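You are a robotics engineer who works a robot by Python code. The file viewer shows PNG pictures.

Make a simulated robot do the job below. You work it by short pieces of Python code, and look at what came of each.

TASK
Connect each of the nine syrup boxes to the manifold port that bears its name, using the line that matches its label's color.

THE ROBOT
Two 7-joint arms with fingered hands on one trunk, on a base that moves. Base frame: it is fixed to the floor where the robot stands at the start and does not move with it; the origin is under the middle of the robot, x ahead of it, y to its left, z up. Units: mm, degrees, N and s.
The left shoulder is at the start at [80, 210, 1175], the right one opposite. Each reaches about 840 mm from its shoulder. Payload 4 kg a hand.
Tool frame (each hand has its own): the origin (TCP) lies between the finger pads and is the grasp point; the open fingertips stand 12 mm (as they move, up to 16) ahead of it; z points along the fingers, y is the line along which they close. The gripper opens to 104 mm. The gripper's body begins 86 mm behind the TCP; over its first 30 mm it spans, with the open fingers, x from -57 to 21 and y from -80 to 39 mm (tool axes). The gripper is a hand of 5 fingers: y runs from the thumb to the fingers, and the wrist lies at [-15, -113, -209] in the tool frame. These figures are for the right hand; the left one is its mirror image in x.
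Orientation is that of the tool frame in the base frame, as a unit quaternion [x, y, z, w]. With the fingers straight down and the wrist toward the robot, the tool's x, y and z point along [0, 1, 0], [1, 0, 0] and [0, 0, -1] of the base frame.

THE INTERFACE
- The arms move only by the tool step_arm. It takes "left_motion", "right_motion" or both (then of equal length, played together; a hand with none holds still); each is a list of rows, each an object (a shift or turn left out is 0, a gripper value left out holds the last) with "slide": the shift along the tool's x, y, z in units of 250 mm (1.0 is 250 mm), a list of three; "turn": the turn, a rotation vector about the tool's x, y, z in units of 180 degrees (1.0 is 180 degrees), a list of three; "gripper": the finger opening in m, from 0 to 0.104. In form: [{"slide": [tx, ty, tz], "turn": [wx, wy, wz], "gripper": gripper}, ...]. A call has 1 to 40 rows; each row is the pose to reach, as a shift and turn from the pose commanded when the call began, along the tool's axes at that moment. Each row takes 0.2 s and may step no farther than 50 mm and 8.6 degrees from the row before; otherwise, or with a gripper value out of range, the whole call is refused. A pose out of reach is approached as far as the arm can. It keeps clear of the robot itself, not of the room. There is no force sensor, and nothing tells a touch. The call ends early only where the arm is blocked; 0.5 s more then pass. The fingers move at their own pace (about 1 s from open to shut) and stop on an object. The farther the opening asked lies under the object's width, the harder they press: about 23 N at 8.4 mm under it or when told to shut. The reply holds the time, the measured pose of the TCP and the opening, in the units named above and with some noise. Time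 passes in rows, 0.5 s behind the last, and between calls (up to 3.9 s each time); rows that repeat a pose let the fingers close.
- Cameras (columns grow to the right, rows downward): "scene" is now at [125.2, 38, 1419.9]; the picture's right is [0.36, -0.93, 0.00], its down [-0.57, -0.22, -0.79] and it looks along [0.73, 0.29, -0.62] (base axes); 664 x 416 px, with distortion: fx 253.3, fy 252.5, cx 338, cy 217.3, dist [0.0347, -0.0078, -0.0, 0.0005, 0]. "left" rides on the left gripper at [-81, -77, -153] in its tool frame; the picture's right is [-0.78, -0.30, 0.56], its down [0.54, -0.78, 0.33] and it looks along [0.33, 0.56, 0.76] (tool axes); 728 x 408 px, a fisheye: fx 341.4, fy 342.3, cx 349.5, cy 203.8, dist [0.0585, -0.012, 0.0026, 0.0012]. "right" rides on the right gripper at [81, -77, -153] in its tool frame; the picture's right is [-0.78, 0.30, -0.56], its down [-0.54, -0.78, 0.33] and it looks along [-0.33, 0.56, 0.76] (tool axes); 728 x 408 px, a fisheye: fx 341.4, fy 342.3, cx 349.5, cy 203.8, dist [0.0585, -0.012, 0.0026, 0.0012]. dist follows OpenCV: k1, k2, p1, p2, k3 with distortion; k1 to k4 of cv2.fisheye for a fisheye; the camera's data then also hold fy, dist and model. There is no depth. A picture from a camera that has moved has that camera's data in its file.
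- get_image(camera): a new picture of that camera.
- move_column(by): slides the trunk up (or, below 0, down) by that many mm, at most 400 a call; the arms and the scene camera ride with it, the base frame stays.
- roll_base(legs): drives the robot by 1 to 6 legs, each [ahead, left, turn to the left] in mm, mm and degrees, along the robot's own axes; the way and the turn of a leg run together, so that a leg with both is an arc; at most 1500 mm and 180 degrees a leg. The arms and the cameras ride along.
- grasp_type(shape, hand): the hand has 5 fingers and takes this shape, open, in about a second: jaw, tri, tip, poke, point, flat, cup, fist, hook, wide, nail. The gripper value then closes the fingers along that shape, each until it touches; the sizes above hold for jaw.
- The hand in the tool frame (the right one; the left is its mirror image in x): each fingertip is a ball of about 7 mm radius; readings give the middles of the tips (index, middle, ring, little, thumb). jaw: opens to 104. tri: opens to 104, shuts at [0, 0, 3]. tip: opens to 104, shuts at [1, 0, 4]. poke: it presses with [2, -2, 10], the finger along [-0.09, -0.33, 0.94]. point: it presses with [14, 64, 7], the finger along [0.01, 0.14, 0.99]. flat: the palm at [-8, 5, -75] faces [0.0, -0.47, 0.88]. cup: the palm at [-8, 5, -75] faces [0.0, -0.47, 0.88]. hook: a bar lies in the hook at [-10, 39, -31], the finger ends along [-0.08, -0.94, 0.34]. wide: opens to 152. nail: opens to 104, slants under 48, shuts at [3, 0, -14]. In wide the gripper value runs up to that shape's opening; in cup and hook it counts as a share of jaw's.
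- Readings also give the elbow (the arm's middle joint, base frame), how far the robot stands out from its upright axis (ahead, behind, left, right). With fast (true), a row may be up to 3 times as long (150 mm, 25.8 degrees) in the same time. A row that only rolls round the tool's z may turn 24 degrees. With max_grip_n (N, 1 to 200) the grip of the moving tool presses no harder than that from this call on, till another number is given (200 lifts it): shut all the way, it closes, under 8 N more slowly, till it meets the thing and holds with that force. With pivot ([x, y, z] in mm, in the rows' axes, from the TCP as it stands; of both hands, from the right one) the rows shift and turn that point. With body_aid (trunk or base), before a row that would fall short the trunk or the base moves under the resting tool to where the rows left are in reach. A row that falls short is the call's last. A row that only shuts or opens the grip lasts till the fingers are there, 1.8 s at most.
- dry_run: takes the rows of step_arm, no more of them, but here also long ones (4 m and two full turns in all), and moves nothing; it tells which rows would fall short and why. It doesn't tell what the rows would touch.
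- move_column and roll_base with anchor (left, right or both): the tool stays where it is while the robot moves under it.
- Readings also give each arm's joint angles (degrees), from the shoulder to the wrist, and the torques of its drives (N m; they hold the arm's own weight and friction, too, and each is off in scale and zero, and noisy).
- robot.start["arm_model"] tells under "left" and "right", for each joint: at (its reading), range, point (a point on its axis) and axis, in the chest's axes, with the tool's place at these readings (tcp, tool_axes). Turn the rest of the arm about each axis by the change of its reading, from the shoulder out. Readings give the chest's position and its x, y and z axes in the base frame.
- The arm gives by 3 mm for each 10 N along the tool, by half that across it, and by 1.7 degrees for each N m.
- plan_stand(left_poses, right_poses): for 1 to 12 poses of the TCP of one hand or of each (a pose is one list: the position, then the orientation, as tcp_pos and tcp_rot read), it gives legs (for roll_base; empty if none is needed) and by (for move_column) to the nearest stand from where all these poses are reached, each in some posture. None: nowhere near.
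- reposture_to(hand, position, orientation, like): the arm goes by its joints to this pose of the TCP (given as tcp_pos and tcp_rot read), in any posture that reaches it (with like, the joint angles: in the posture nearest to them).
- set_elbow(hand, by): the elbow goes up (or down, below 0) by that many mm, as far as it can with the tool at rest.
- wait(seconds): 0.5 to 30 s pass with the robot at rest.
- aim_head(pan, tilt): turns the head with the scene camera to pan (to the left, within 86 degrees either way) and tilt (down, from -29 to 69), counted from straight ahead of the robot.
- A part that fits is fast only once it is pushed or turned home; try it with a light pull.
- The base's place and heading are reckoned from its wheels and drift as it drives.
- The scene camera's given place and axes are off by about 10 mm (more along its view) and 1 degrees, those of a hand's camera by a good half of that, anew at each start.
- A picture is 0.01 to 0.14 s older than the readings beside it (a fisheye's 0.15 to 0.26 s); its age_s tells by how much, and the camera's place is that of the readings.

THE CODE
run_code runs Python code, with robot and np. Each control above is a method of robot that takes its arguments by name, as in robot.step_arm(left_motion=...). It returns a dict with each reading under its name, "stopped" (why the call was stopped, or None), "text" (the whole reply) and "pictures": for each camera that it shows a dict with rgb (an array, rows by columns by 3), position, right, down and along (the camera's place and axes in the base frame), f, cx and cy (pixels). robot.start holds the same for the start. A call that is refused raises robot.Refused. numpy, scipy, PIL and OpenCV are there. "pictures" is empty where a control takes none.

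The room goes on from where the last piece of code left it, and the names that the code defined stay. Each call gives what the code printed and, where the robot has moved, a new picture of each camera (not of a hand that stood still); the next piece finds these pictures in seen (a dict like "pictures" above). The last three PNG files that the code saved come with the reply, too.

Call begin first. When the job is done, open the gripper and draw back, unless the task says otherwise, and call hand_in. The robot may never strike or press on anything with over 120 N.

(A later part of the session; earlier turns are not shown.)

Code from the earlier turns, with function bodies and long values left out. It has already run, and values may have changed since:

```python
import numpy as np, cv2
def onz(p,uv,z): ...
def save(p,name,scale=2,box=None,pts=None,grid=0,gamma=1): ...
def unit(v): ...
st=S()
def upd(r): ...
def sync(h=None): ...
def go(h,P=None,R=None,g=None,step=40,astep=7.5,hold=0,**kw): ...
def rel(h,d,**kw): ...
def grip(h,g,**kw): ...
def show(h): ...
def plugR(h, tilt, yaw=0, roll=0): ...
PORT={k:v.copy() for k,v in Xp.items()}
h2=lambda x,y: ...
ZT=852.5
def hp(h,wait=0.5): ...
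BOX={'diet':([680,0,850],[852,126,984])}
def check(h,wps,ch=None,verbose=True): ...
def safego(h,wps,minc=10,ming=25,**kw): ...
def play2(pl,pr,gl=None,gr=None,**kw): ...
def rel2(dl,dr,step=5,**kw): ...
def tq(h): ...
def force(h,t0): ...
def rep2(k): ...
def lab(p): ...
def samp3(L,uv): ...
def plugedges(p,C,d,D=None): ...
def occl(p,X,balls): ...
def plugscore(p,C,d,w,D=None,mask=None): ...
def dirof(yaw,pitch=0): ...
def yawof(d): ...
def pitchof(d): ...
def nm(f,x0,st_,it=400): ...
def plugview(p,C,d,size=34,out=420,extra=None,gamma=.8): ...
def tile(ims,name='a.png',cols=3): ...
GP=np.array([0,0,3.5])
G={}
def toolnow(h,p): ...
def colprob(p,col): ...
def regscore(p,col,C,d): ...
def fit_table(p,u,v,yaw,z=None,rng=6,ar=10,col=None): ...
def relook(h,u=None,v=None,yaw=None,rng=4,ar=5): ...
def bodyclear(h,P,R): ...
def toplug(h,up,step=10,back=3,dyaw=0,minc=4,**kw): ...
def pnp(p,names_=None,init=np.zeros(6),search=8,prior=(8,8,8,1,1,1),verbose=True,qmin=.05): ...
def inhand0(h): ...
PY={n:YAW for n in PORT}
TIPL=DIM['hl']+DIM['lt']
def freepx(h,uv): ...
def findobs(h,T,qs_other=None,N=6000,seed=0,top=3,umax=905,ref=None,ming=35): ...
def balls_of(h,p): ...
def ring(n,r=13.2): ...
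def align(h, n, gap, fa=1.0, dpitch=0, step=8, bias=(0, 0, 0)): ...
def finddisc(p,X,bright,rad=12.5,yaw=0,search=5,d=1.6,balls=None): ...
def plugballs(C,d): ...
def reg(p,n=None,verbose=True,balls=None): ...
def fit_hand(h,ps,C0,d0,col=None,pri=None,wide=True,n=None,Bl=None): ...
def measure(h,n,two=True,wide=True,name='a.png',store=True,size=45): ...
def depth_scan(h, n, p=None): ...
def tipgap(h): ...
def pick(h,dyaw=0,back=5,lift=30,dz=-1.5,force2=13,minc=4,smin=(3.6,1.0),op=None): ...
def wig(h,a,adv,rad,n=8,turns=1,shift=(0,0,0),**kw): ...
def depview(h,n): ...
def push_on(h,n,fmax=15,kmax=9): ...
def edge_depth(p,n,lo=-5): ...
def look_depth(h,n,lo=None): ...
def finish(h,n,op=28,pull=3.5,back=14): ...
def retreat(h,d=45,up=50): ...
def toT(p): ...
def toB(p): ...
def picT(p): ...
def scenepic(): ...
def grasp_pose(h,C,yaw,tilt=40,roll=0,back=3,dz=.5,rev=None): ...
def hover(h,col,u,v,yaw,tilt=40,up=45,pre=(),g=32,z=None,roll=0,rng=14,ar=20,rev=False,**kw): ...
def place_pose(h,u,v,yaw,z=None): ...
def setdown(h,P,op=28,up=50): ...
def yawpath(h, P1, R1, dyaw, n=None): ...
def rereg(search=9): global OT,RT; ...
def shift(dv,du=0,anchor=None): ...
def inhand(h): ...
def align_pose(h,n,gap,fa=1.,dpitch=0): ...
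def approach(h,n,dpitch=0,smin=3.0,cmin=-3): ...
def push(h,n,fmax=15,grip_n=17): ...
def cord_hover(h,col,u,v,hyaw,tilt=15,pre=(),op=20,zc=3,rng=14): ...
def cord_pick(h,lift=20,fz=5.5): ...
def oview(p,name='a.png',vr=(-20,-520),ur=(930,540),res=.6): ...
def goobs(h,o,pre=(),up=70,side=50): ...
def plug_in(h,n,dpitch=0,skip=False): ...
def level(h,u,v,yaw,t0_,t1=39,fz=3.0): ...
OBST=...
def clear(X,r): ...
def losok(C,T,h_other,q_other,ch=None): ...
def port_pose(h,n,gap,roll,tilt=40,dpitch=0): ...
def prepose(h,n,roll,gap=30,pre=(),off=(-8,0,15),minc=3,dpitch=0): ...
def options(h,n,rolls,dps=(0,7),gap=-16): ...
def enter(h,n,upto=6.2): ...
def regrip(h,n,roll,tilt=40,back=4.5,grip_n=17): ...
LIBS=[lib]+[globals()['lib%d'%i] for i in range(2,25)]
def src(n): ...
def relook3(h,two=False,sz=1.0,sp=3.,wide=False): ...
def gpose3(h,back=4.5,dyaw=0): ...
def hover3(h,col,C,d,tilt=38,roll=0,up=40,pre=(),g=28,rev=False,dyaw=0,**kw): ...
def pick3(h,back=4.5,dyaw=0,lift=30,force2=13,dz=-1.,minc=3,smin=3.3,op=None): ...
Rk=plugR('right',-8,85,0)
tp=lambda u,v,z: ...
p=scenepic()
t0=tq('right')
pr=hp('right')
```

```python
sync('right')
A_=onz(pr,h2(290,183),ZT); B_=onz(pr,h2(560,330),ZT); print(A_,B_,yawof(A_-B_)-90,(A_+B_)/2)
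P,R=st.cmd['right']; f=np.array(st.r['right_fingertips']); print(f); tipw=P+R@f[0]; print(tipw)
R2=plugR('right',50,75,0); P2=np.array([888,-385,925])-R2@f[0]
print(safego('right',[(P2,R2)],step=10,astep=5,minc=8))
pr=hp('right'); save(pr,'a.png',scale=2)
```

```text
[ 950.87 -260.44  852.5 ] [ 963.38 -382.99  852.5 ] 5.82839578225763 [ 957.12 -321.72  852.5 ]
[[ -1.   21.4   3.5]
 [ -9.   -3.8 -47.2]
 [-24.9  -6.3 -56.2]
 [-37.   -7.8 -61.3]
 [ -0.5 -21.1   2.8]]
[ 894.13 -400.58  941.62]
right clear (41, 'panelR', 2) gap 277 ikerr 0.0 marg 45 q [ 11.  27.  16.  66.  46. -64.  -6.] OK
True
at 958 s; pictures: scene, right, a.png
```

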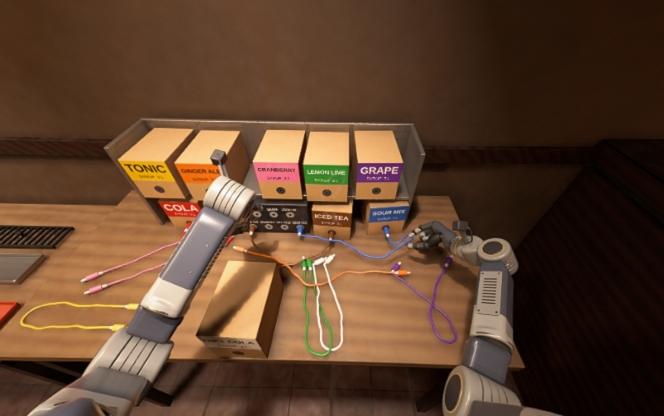

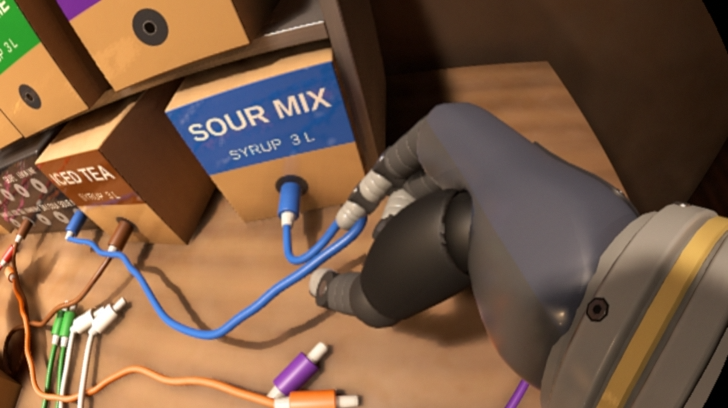

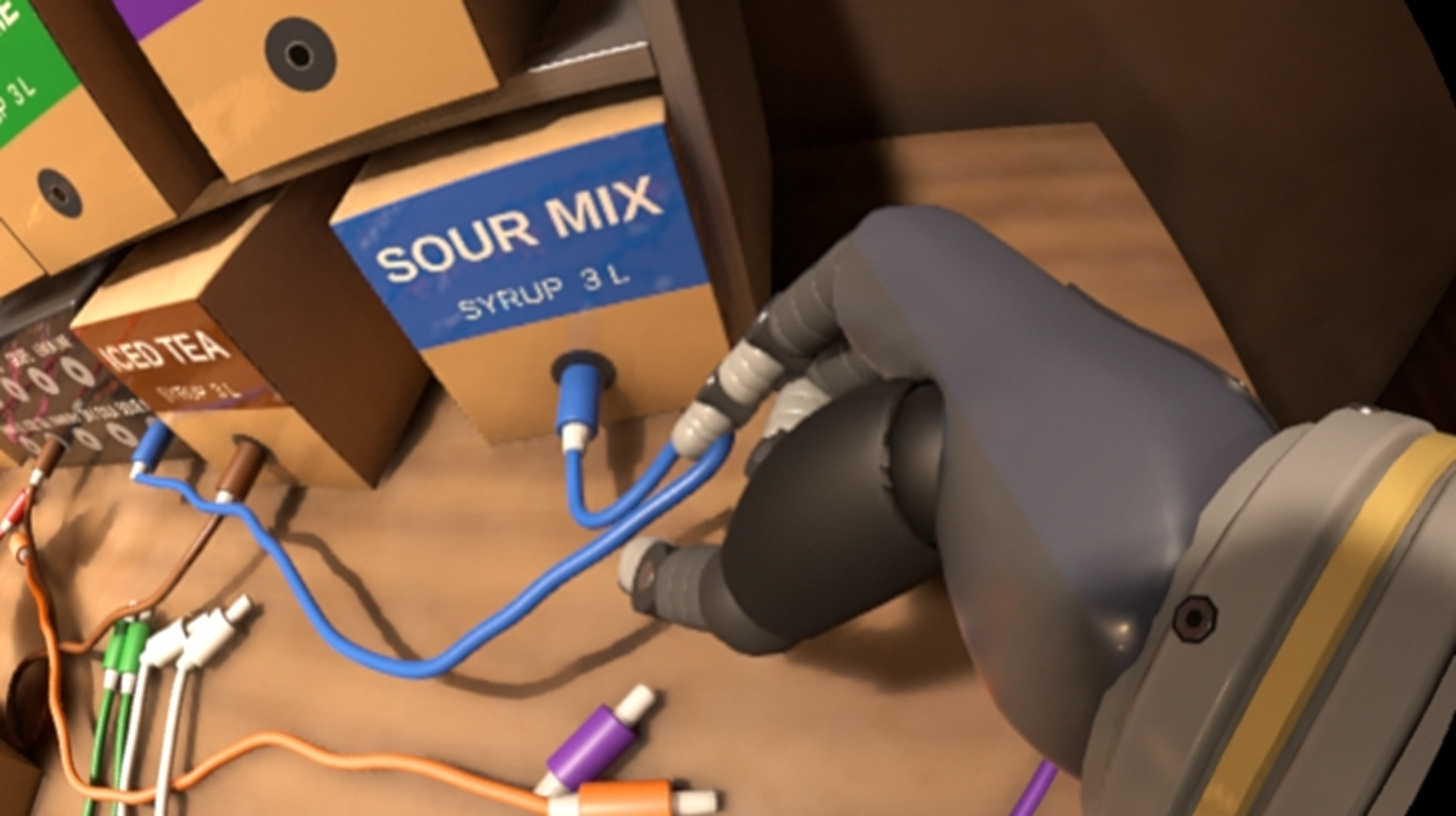

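```python
R3=plugR('right',52,48,0); anc=np.array([916,-326,884.]); fd=R3@unit(np.array([0,-.45,.89])); print(fd)
P3=anc-fd*100-R3@f[0]
print(safego('right',[(P3,R3)],step=8,astep=5,minc=8)); rel('right',-fd*4); t0=tq('right'); ims=[]
for k in range(9):
    rel('right',-fd*5); F=force('right',t0); print(k,F.round(1))
    if np.linalg.norm(F)>7: break
pr=hp('right'); save(pr,'a.png',scale=3,box=(200,80,480,330))
```

```text
[ 0.14  0.82 -0.55]
right clear (49, 'panelR', 0) gap 358 ikerr 0.0 marg 56 q [ -1.  18.  19.  80.  23. -42.  31.] OK
True
0 [-0.3 -0.2  0.2]
1 [-0.3 -0.1  0.2]
2 [ 0.1 -0.3 -0.1]
3 [-0.2 -0.   0.2]
4 [-0.6  0.1  0.5]
5 [-0.1 -0.   0.3]
6 [-0.8  0.1  0.4]
7 [-0.5  0.4  0.4]
8 [-0.5  0.2  0.4]
at 966 s; pictures: scene, right, a.png
```

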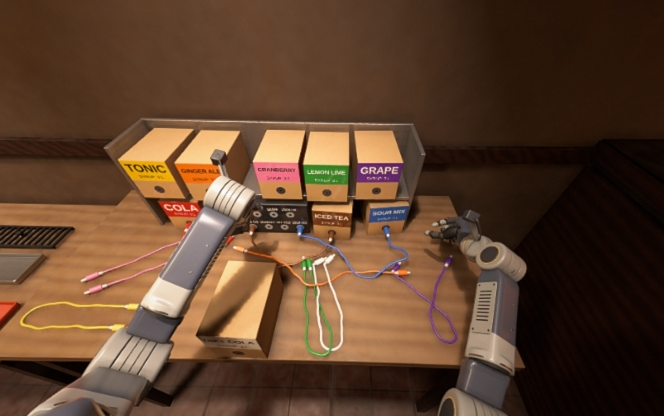

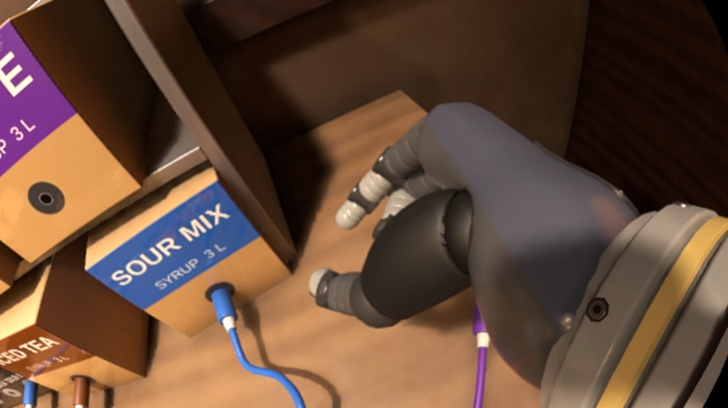

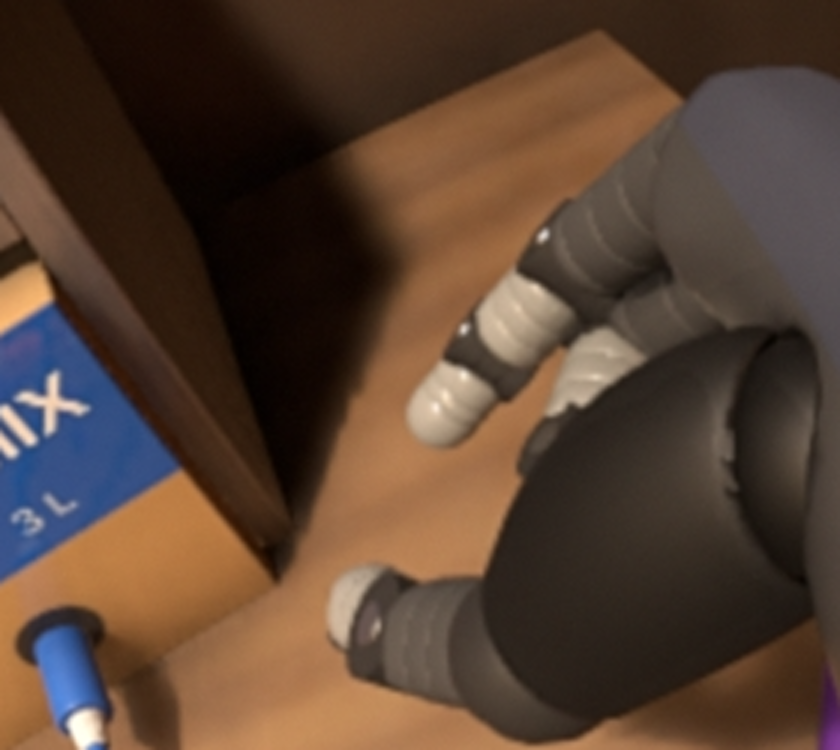

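```python
BOX['SOUR']=OBST['SOUR']=([948,-384,850],[1170,-250,984]); del BOX['SOUR']
p=scenepic(); oview(p,'b.png',vr=(60,-560),ur=(980,540),res=.5)
pr=hp('right',0)
for n in ('SOUR',):
    d=finddisc(pr,np.array([957.,-322,884]),False,rad=13.2,yaw=5.8,search=8,d=1.5); print(d)
tile([plugview(pr,np.array([943.,-323.5,884]),dirof(5.8),size=45)])
```

```text
{'uv': array([219.75, 292.43]), 'X': array([ 956.96, -321.59,  882.9 ]), 'r': np.float64(13.690476520253664), 'q': np.float64(0.006152122574870466), 'm': np.float64(0.3638850769275778), 'off': array([ 0.42, -1.1 ])}
at 966 s; pictures: b.png, a.png
```

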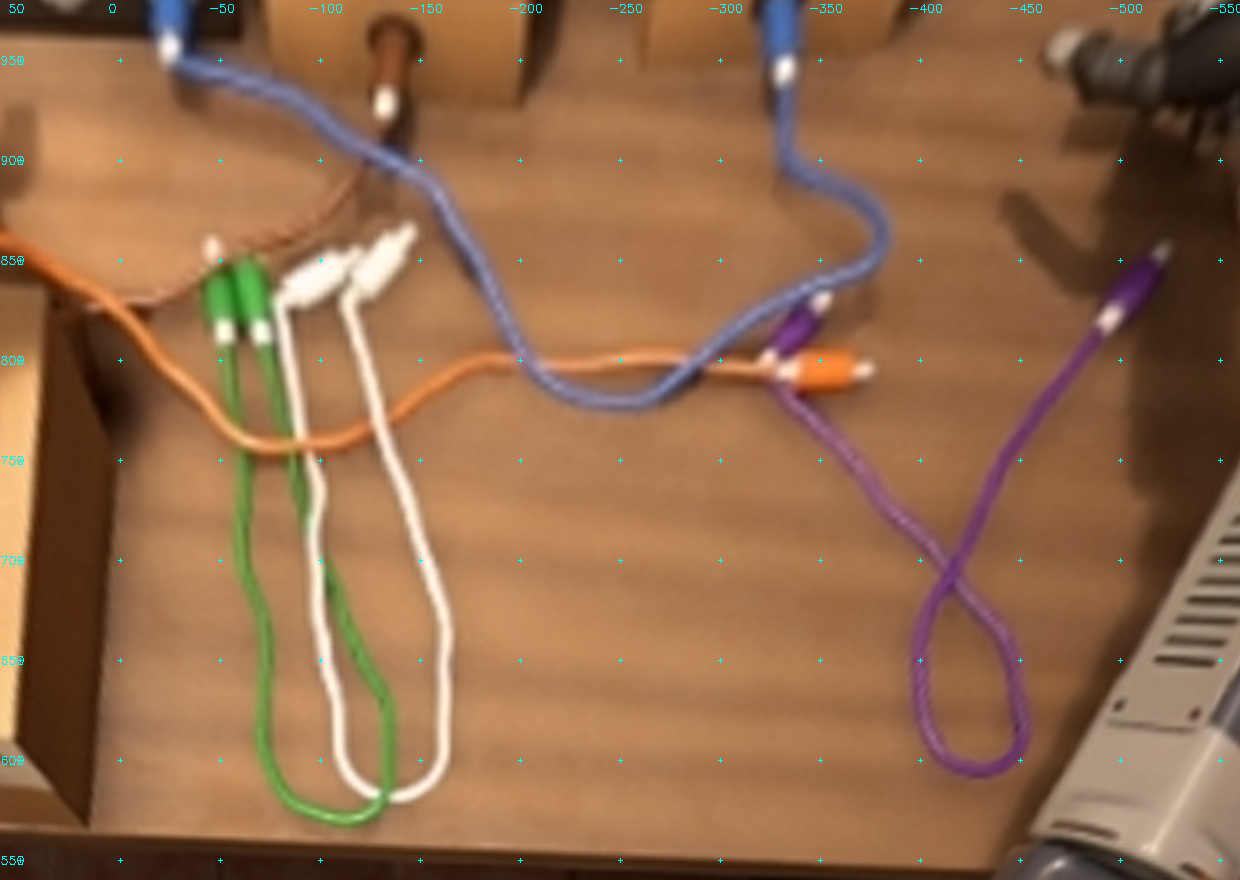

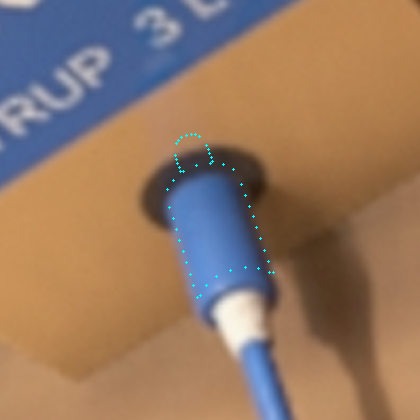

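```python
print(src('finddisc')); print(src('edge_depth')); print(src('depview'))
PORT['SOUR']=np.array([956.5,-321.6,884.2]); PY['SOUR']=5.8
R=plugR('right',35,20,25); P=np.array([915,-345,925.])
print(safego('right',[(P+[-20,-30,30],R),(P,R)],step=20))
pr2=hp('right'); tile([plugview(pr2,PORT['SOUR']-dirof(5.8)*14,dirof(5.8),size=40,out=600,extra=ring('SOUR'))])
```

```text
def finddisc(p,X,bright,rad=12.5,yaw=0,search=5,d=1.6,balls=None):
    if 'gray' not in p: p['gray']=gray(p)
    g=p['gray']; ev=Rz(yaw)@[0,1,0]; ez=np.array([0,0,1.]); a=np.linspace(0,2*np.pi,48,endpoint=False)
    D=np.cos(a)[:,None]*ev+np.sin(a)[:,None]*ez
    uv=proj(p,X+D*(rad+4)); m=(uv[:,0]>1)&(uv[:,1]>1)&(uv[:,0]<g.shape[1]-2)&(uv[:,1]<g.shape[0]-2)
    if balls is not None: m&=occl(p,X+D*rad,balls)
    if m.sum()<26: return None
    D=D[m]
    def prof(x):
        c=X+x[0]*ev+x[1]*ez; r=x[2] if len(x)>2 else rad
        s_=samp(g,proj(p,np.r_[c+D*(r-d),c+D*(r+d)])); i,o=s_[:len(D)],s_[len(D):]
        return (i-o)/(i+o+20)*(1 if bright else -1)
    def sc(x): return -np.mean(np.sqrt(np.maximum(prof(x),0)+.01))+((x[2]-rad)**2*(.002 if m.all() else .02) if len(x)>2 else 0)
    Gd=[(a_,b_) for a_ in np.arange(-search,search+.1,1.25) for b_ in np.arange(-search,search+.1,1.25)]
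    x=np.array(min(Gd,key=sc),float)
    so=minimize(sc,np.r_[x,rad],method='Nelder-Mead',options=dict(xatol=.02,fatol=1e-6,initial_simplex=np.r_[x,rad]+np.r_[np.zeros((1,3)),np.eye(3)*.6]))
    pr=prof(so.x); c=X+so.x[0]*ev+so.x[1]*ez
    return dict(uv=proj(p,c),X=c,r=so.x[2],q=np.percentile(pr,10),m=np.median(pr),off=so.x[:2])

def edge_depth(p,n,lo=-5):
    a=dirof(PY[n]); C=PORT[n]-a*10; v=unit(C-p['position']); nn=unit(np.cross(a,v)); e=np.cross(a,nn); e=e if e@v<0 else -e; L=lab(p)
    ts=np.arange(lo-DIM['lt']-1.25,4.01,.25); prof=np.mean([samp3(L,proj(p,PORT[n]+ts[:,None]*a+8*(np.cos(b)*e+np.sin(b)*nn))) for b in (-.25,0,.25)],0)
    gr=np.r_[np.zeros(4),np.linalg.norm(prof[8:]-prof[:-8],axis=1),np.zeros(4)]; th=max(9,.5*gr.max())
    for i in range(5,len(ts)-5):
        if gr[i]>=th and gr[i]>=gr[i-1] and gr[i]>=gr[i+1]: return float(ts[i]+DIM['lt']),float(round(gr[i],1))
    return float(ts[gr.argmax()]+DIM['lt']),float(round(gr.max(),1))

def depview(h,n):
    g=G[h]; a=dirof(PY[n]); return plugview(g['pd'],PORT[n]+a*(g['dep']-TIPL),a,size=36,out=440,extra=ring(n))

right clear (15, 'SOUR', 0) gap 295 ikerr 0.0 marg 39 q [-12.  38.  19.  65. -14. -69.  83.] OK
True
at 969 s; pictures: scene, right, a.png
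```

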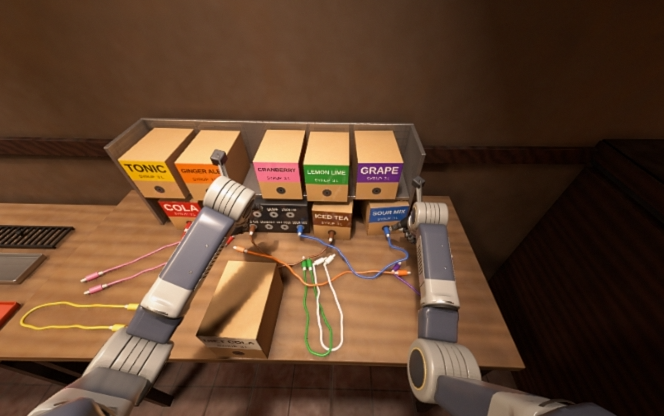

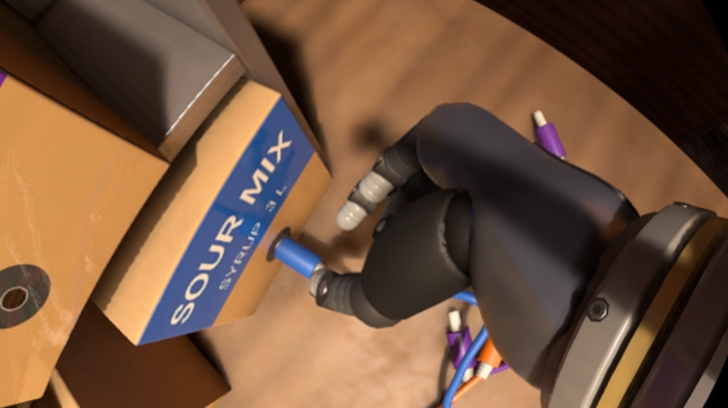

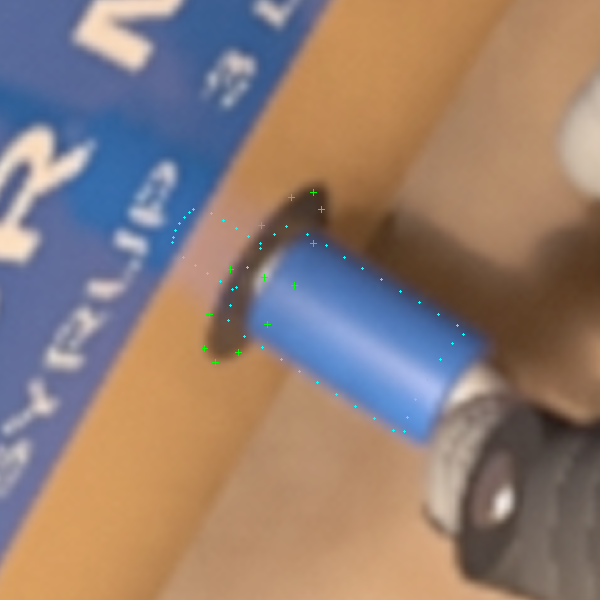

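```python
lib26='''
def reseat(h,n,col,roll,dep=10,tilt=40,back=4.5,pre=()):
    a=dirof(PY[n]); R=plugR(h,tilt,PY[n],roll); C=PORT[n]+a*(dep-TIPL)+[0,0,-.7]; P=C-a*back-R@GP
    print(bodyclear(h,P,R)); G[h]=g=dict(col=col,Ct=R.T@(C-P),dt=R.T@a)
    if not safego(h,list(pre)+[(P-R[:,2]*22,R)],g=28,minc=3,step=15,astep=6): raise RuntimeError('not moved')
    d=look_depth(h,n,2); off=g['pd']['T'][0]-st.cmd[h][0]; print(d,off)
    go(h,P-off,R,step=5); d=look_depth(h,n,2); Pt,Rt=g['pd']['T']; C=PORT[n]+a*(d[0]-TIPL)+[0,0,-.7]; err=C-a*back-(Pt+Rt@GP); print('before closing',d,err)
    if np.linalg.norm(err)>5: tile([depview(h,n)]); raise RuntimeError('off')
    if np.linalg.norm(err)>1.2: rel(h,err); Pt=Pt+err
    g['t0']=tq(h); grip(h,0,max_grip_n=7); grip(h,0,max_grip_n=17); g['Ct'],g['dt']=Rt.T@(C-Pt),Rt.T@a; print(force(h,g['t0']),round(tipgap(h),1),look_depth(h,n,2)); tile([depview(h,n)])
'''
exec(lib26); LIBS.append(lib26)
reseat('right','SOUR','blue',18,dep=10.3)
```

```text
((27.499127368613358, 'SOUR', 0), np.float64(0.09875996534877095))
right clear (15, 'SOUR', 0) gap 239 ikerr 0.0 marg 48 q [-20.  35.  16.  61. -34. -63. 113.] OK
(11.5, 37.2, -5.4) [-1.42 -1.61 -0.36]
before closing (11.0, 36.0, 11.2) [-0.18  0.16  0.31]
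[ 1.39 -0.7   0.38] 25.2 (10.5, 36.0, 11.2)
at 976 s; pictures: scene, right, a.png
```

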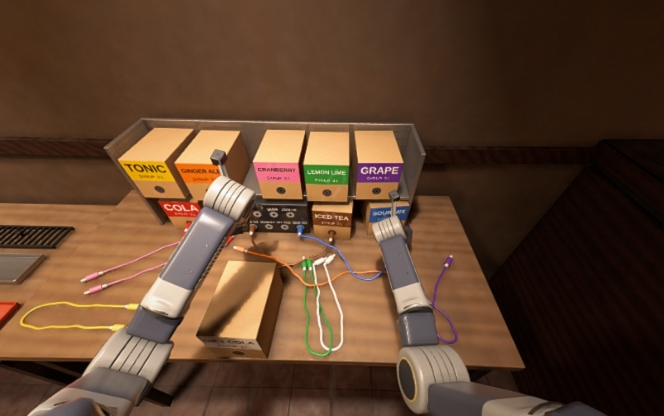

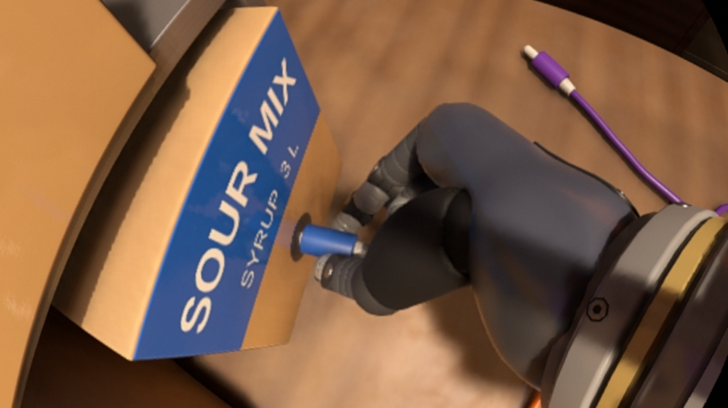

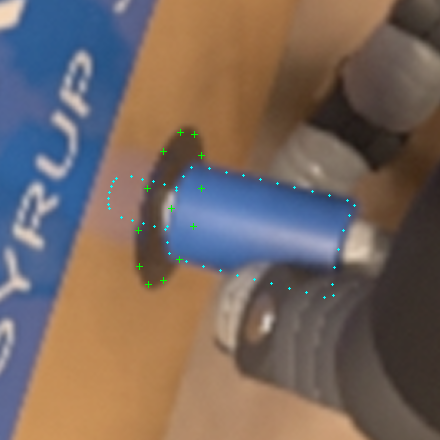

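```python
ok=push_on('right','SOUR',fmax=13,kmax=6); print(ok)
if ok: print(finish('right','SOUR'))
```

```text
0 [5.43 0.7  1.47] (11.5, 38.0, 12.4) 25.8
1 [7.83 1.27 2.02] (11.5, 39.7, 13.4) 26.1
2 [10.03  1.9   1.53] (12.5, 31.9, 15.8) 24.2
True
pull [-3.92  1.86  2.39] depth (13.0, 30.4, 13.3)
free depth (12.8, 28.3, 0.4)
True
at 989 s; pictures: scene, right, a.png
```

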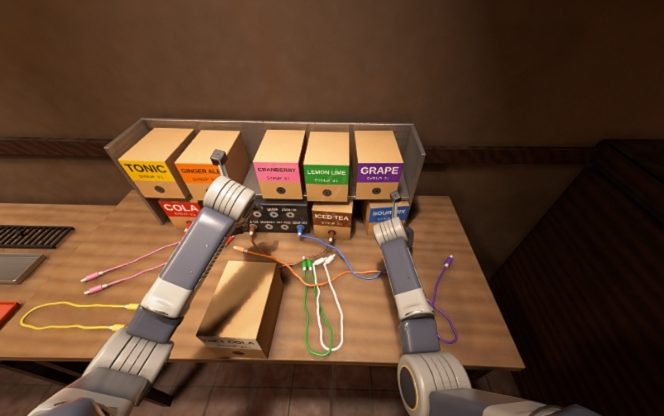

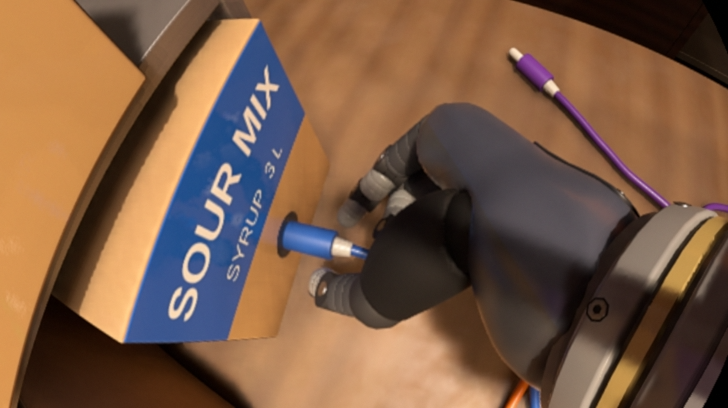

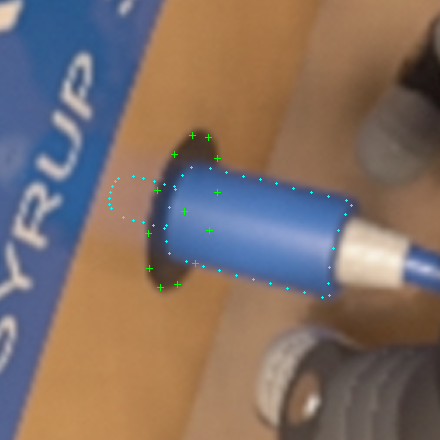

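```python
P,R=st.cmd['right']; t0=tq('right')
rel('right',-R[:,2]*25,step=8); print(force('right',t0))
pr=hp('right'); save(pr,'b.png',scale=1)
print(safego('right',[(P+[-70,-60,90],R)],step=20))
im=hover('left','white',846,-130,-42,tilt=34,up=50,pre=[(st.cmd['left'][0]+[-10,-100,0],None)],g=24,rng=8,ar=10)
tile([im]); oview(G['left']['p'],'c.png',vr=(-20,-220),ur=(920,760),res=.2)
```

```text
[ 1.61 -0.31 -1.53]
right clear (38, 'SOUR', 0) gap 237 ikerr 0.0 marg 36 q [-18.  27.  19.  90. -27. -79.  98.] OK
True
left clear (26, 'diet', 4) gap 92 ikerr 0.0 marg 16 q [ 17.  40. -79.  81.  -7. -76. 126.] OK
plug [ 844.23 -128.68  860.5 ] -41.4 score [4.17 0.65] tool-cmd [-1.96 -1.34  3.15] [-2.12 -3.16  1.2 ]
at 995 s; pictures: scene, right, left, b.png, a.png, c.png
```

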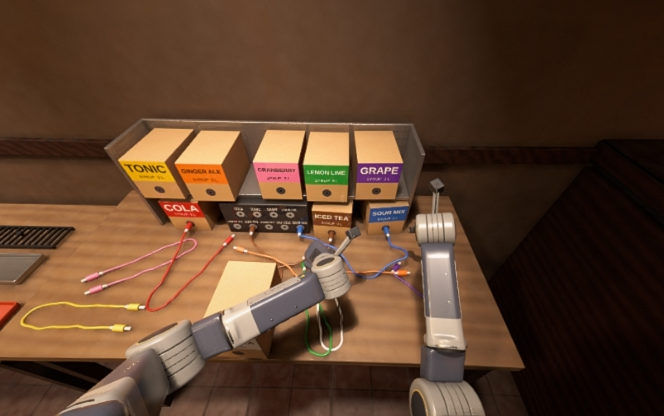

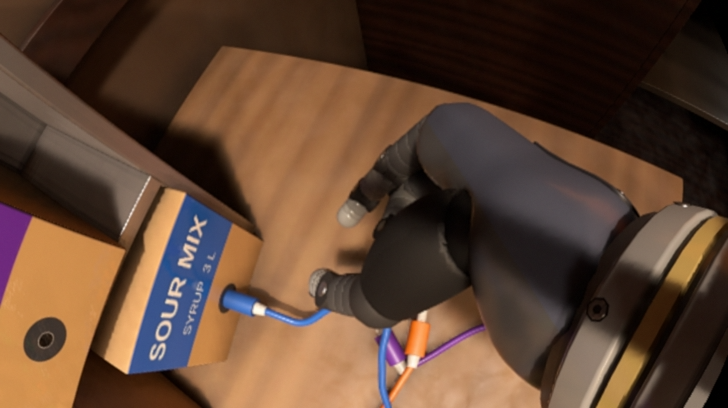

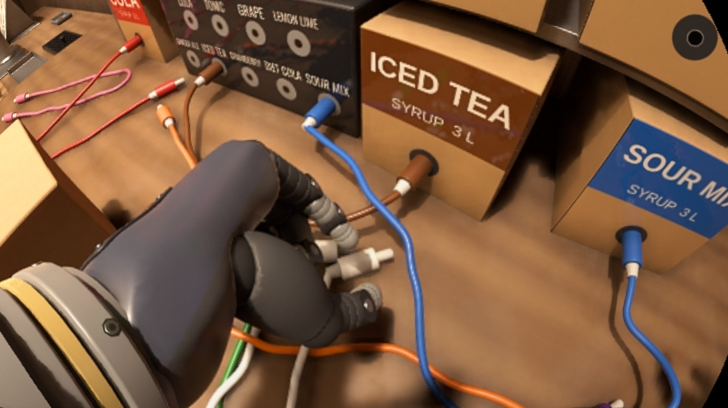

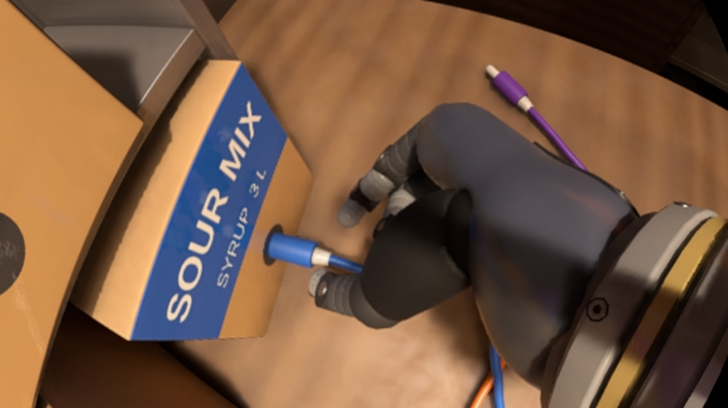

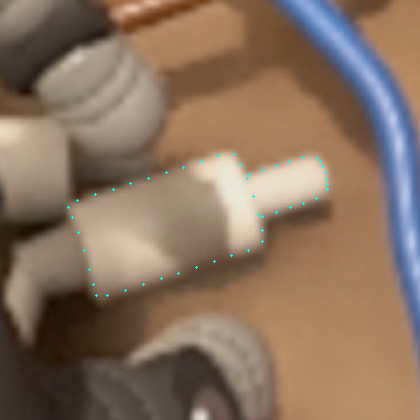

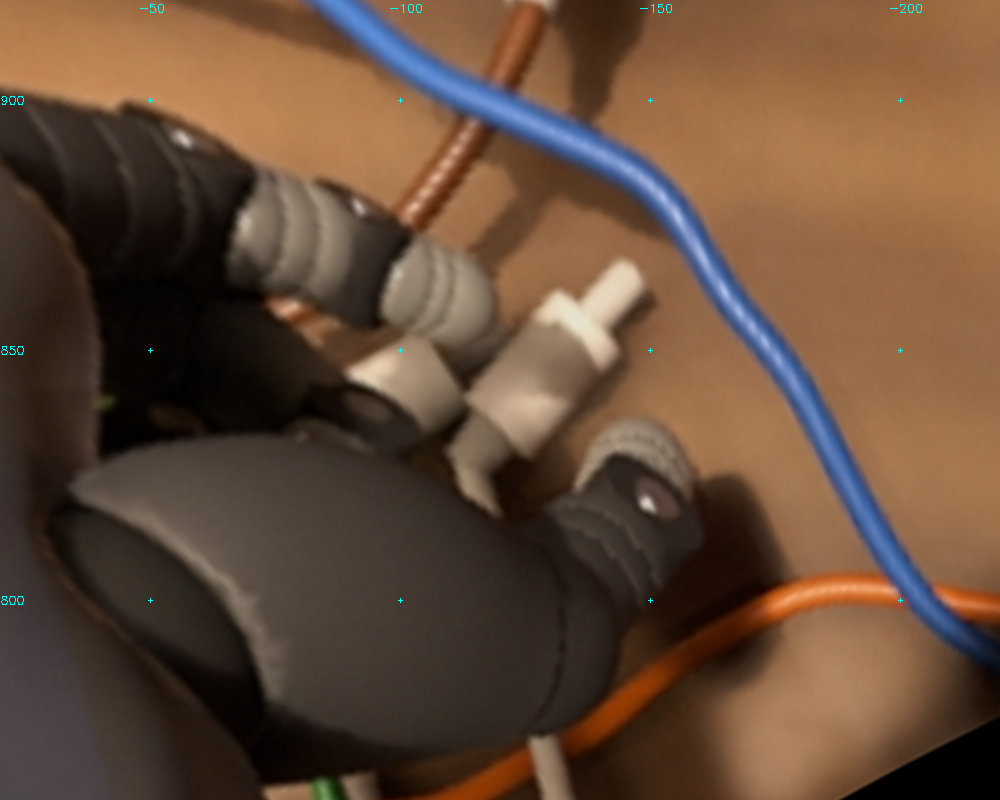

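```python
G['left']['tilt']=24
print(pick('left',back=-5,lift=45,force2=9,smin=(3.3,.4),op=23,dz=-1))
```

```text
plug [ 843.72 -129.02  860.5 ] -42.4 score [3.7  0.49] tool-cmd [-0.92 -2.02 -0.16] [-0.81 -1.54 -1.35]
plug [ 843.71 -130.22  860.5 ] -44.4 score [3.74 0.63] tool-cmd [ 0.4  -0.52  0.69] [-0.28 -0.95 -0.06]
F [ 0.67  0.35 -3.16] tips above axis 0.3 Ct [ 3.92 -2.9   2.15]
tip gaps 27.6 27.8 27.8
in hand [ 4.63 -2.62  2.33] [-0.95  0.06  0.32] pitch 5.3 [4.3]
True
at 1005 s; pictures: scene, left, a.png
```

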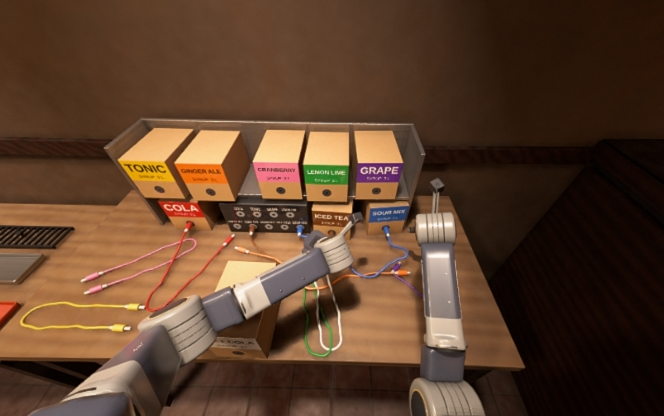

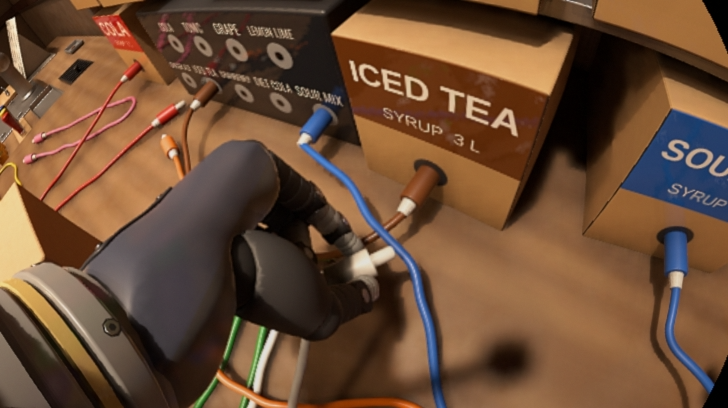

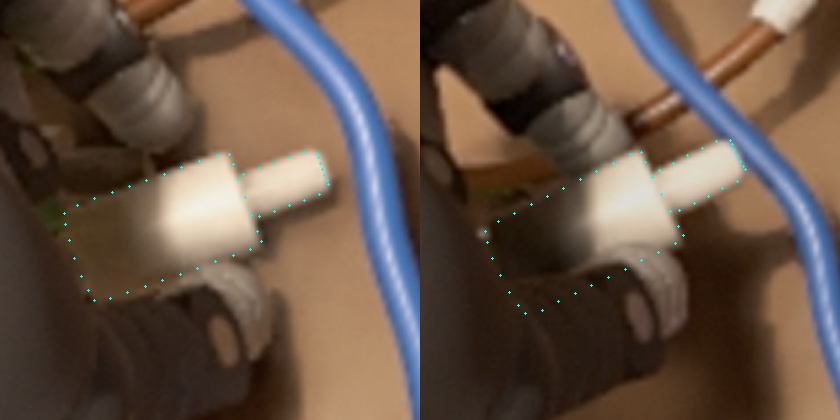

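```python
print(safego('right',[(np.array([800,-600,1050.]),plugR('right',30,30,25))]))
P1,R1=place_pose('left',700,-335,-52); P,R=st.cmd['left']
print(safego('left',[(P+[-15,-30,15],R),(np.array([775,-250,P[2]+15]),R),(P1+[0,0,25],R1)],step=15,astep=5))
print(tipgap('left'))
p=scenepic(); oview(p,'b.png',vr=(60,-560),ur=(980,540),res=.5)
```

```text
right clear (95, 'SOUR', 1) gap 112 ikerr 0.0 marg 15 q [  21.   50.   26.   76.   -2. -100.   32.] OK
True
left clear (26, 'table', 0) gap -7 ikerr 0.0 marg 23 q [-24.  49. -74.  64.   4. -86. 131.] OK
NOT MOVED
False
27.776608864294435
at 1007 s; pictures: scene, right, b.png
```

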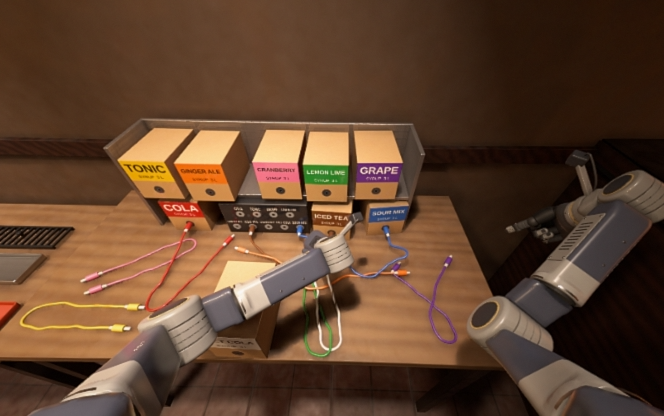

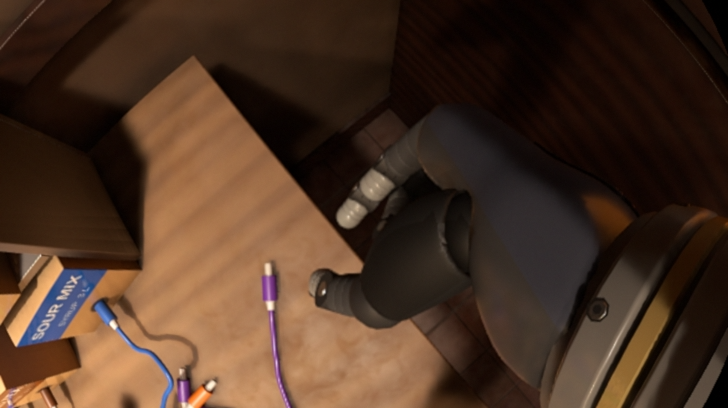

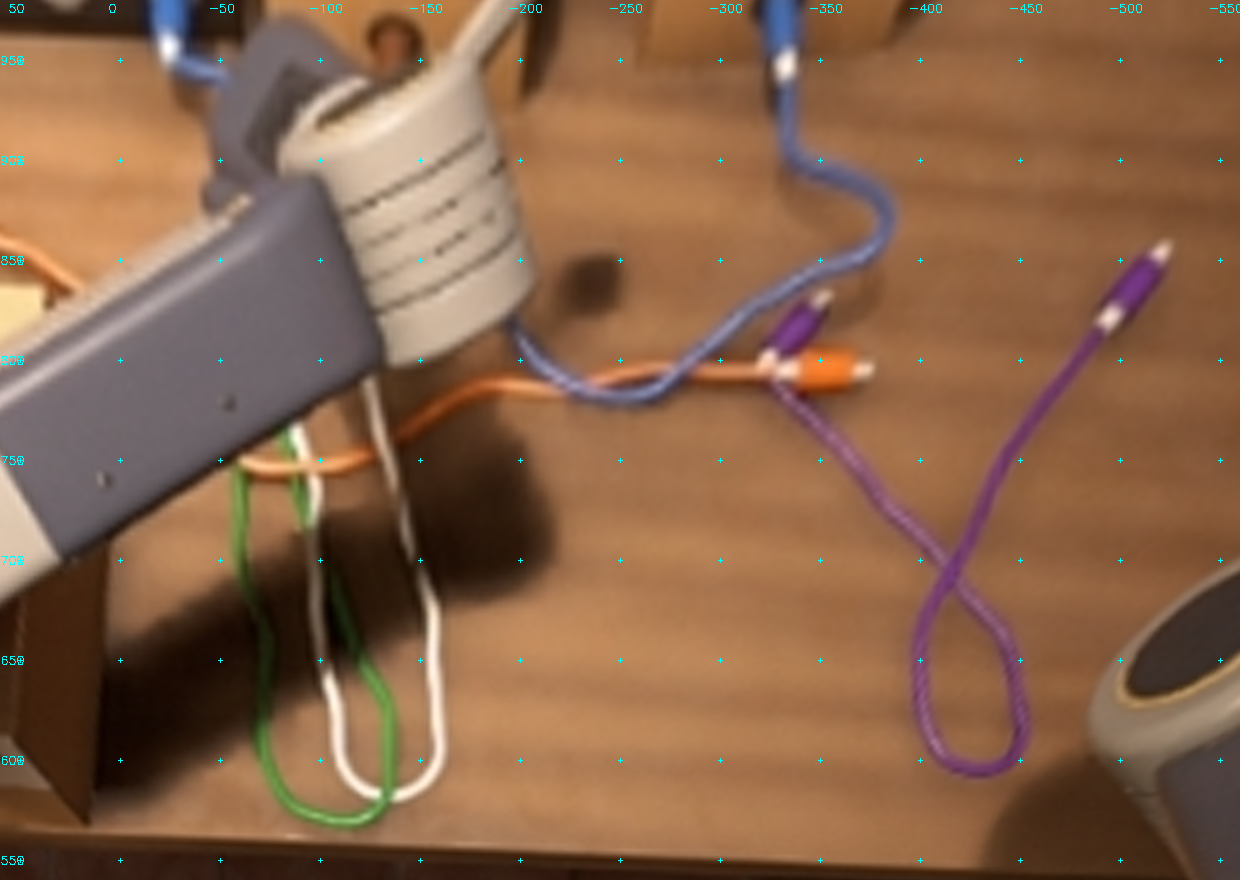

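```python
upd(robot.set_elbow(hand='right',by=130)); show('right')
P1,R1=place_pose('left',705,-325,-48); P,R=st.cmd['left']
print(safego('left',[(P+[-15,-30,15],R),(np.array([775,-250,P[2]+15]),R),(P1+[0,0,25],R1)],step=15,astep=5))
print(tipgap('left'))
p=scenepic(); oview(p,'b.png',vr=(60,-560),ur=(980,540),res=.5)
```

```text
right P [ 799.4  -598.92 1052.  ] cmdErr [-0.6   1.08  2.  ] aErr [ 0.26  0.05 -0.41] w 29.4 q [ 74.2  74.7 -77.7  76.7  71.4 -69.7  75.2] elb [ 382.72 -644.31 1210.3 ]
left clear (26, 'table', 0) gap 200 ikerr 0.3 marg 23 q [-24.  49. -73.  64.   3. -89. 133.] OK
True
27.776608864294435
at 1014 s; pictures: scene, left, b.png
```

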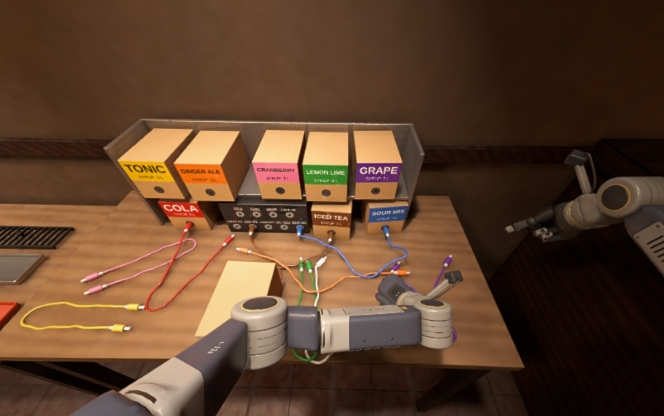

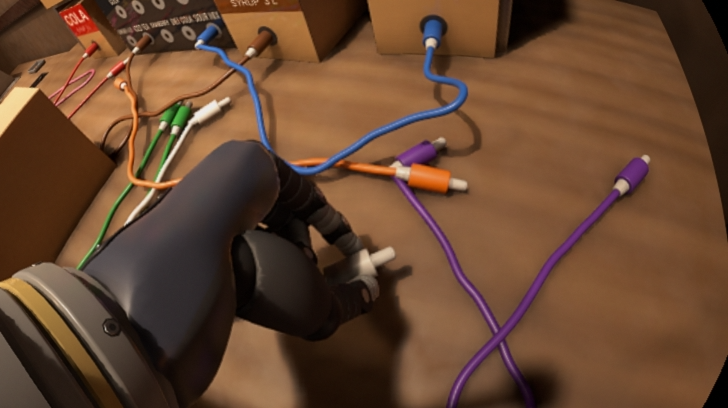

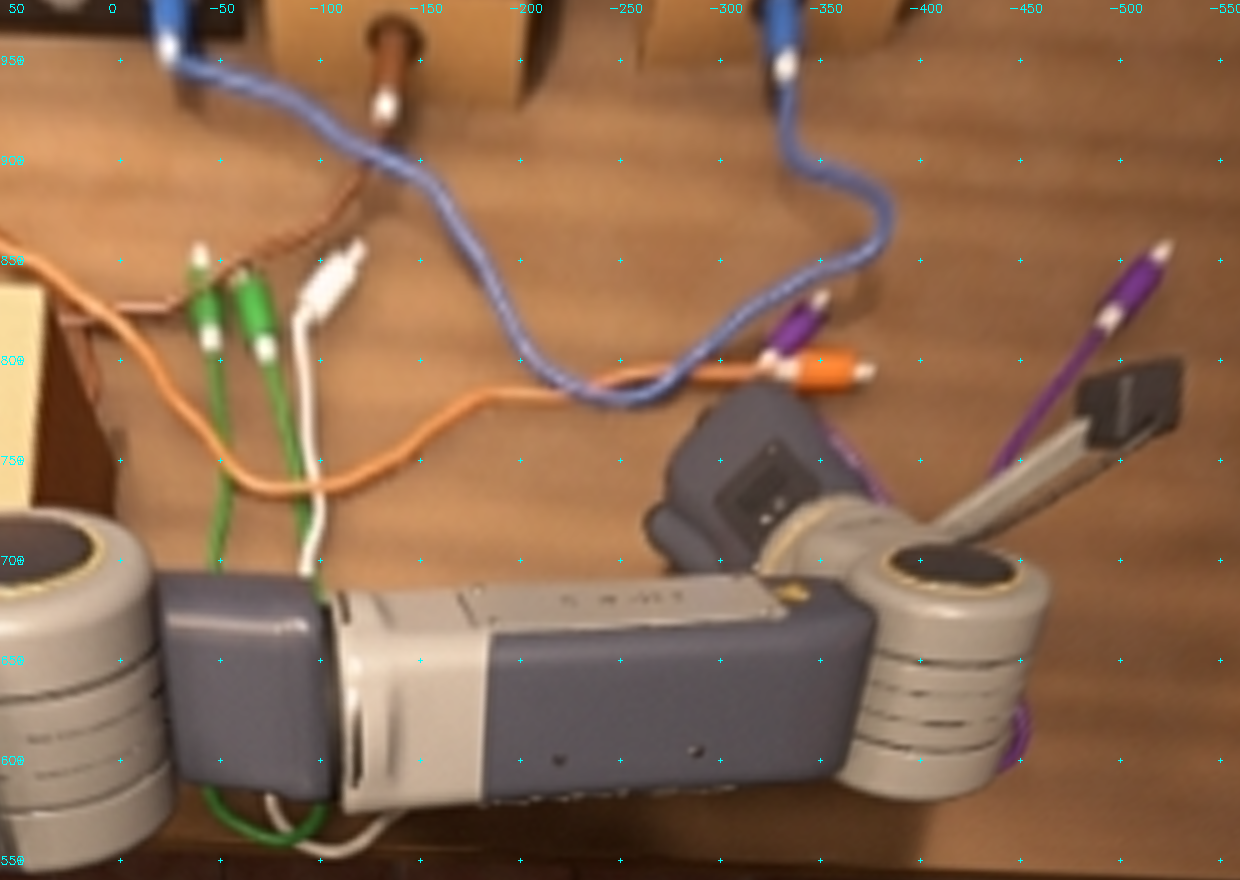

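```python
P1,R1=place_pose('left',705,-345,-52)
go('left',P1+[0,0,20],R1,step=6)
setdown('left',P1,op=40,up=55)
pl=hp('left'); oview(pl,'b.png',vr=(-200,-480),ur=(900,640),res=.3)
```

```text
at 1023 s; pictures: scene, left, b.png
```

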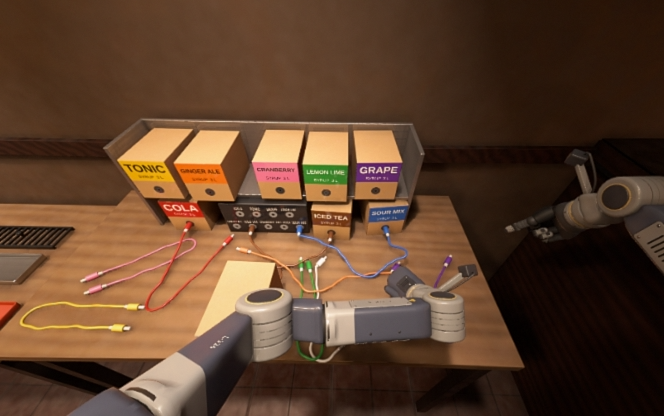

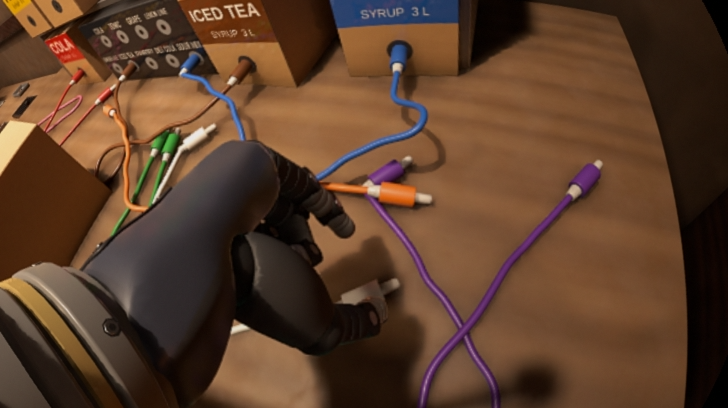

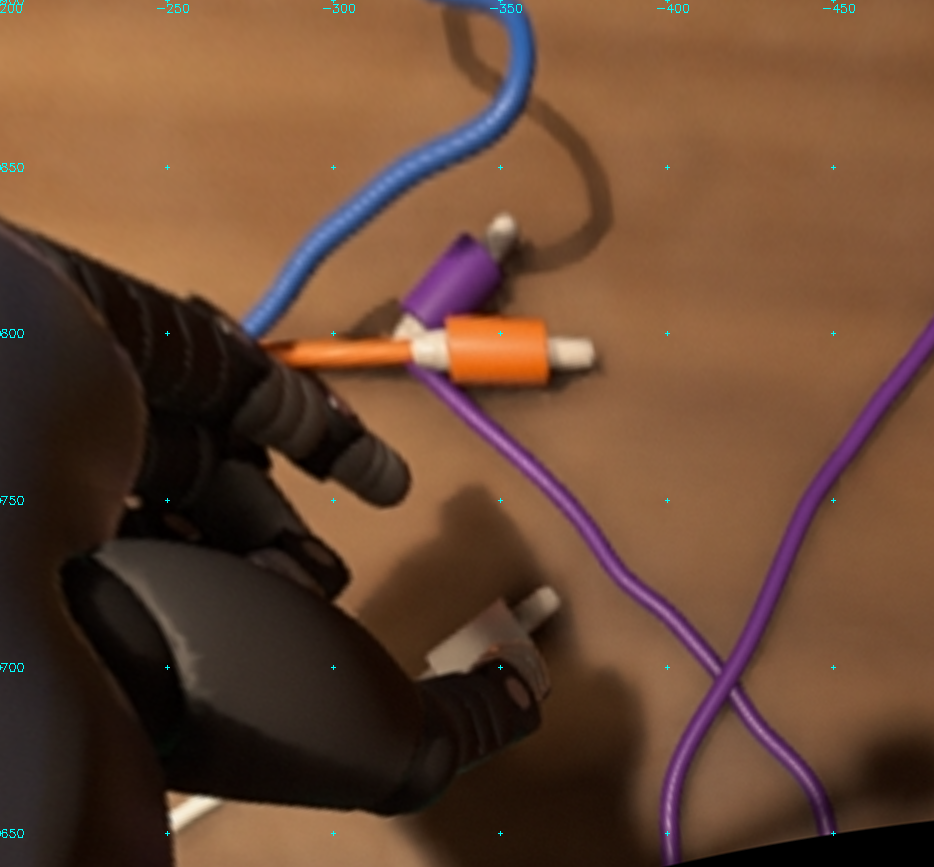

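```python
P,R=st.cmd['left']
im=hover('left','white',838,-103,-40,tilt=36,up=50,pre=[(P+[0,20,30],R)],g=26,rng=10,ar=15)
tile([im]); oview(G['left']['p'],'c.png',vr=(0,-200),ur=(900,720),res=.22)
P,R=grasp_pose('left',G['left']['C'],G['left']['yaw'],36); print(bodyclear('left',P,R))
```

```text
left clear (30, 'diet', 15) gap 182 ikerr 0.0 marg 21 q [ 25.  39. -85.  86.  -9. -76. 128.] OK
plug [ 835.48 -104.82  860.5 ] -38.6 score [4.56 0.93] tool-cmd [-0.91 -0.37  2.12] [-1.87  0.7   0.77]
((7.511670478238102, 'diet', 10), np.float64(0.1605418272494409))
at 1025 s; pictures: scene, left, a.png, c.png
```

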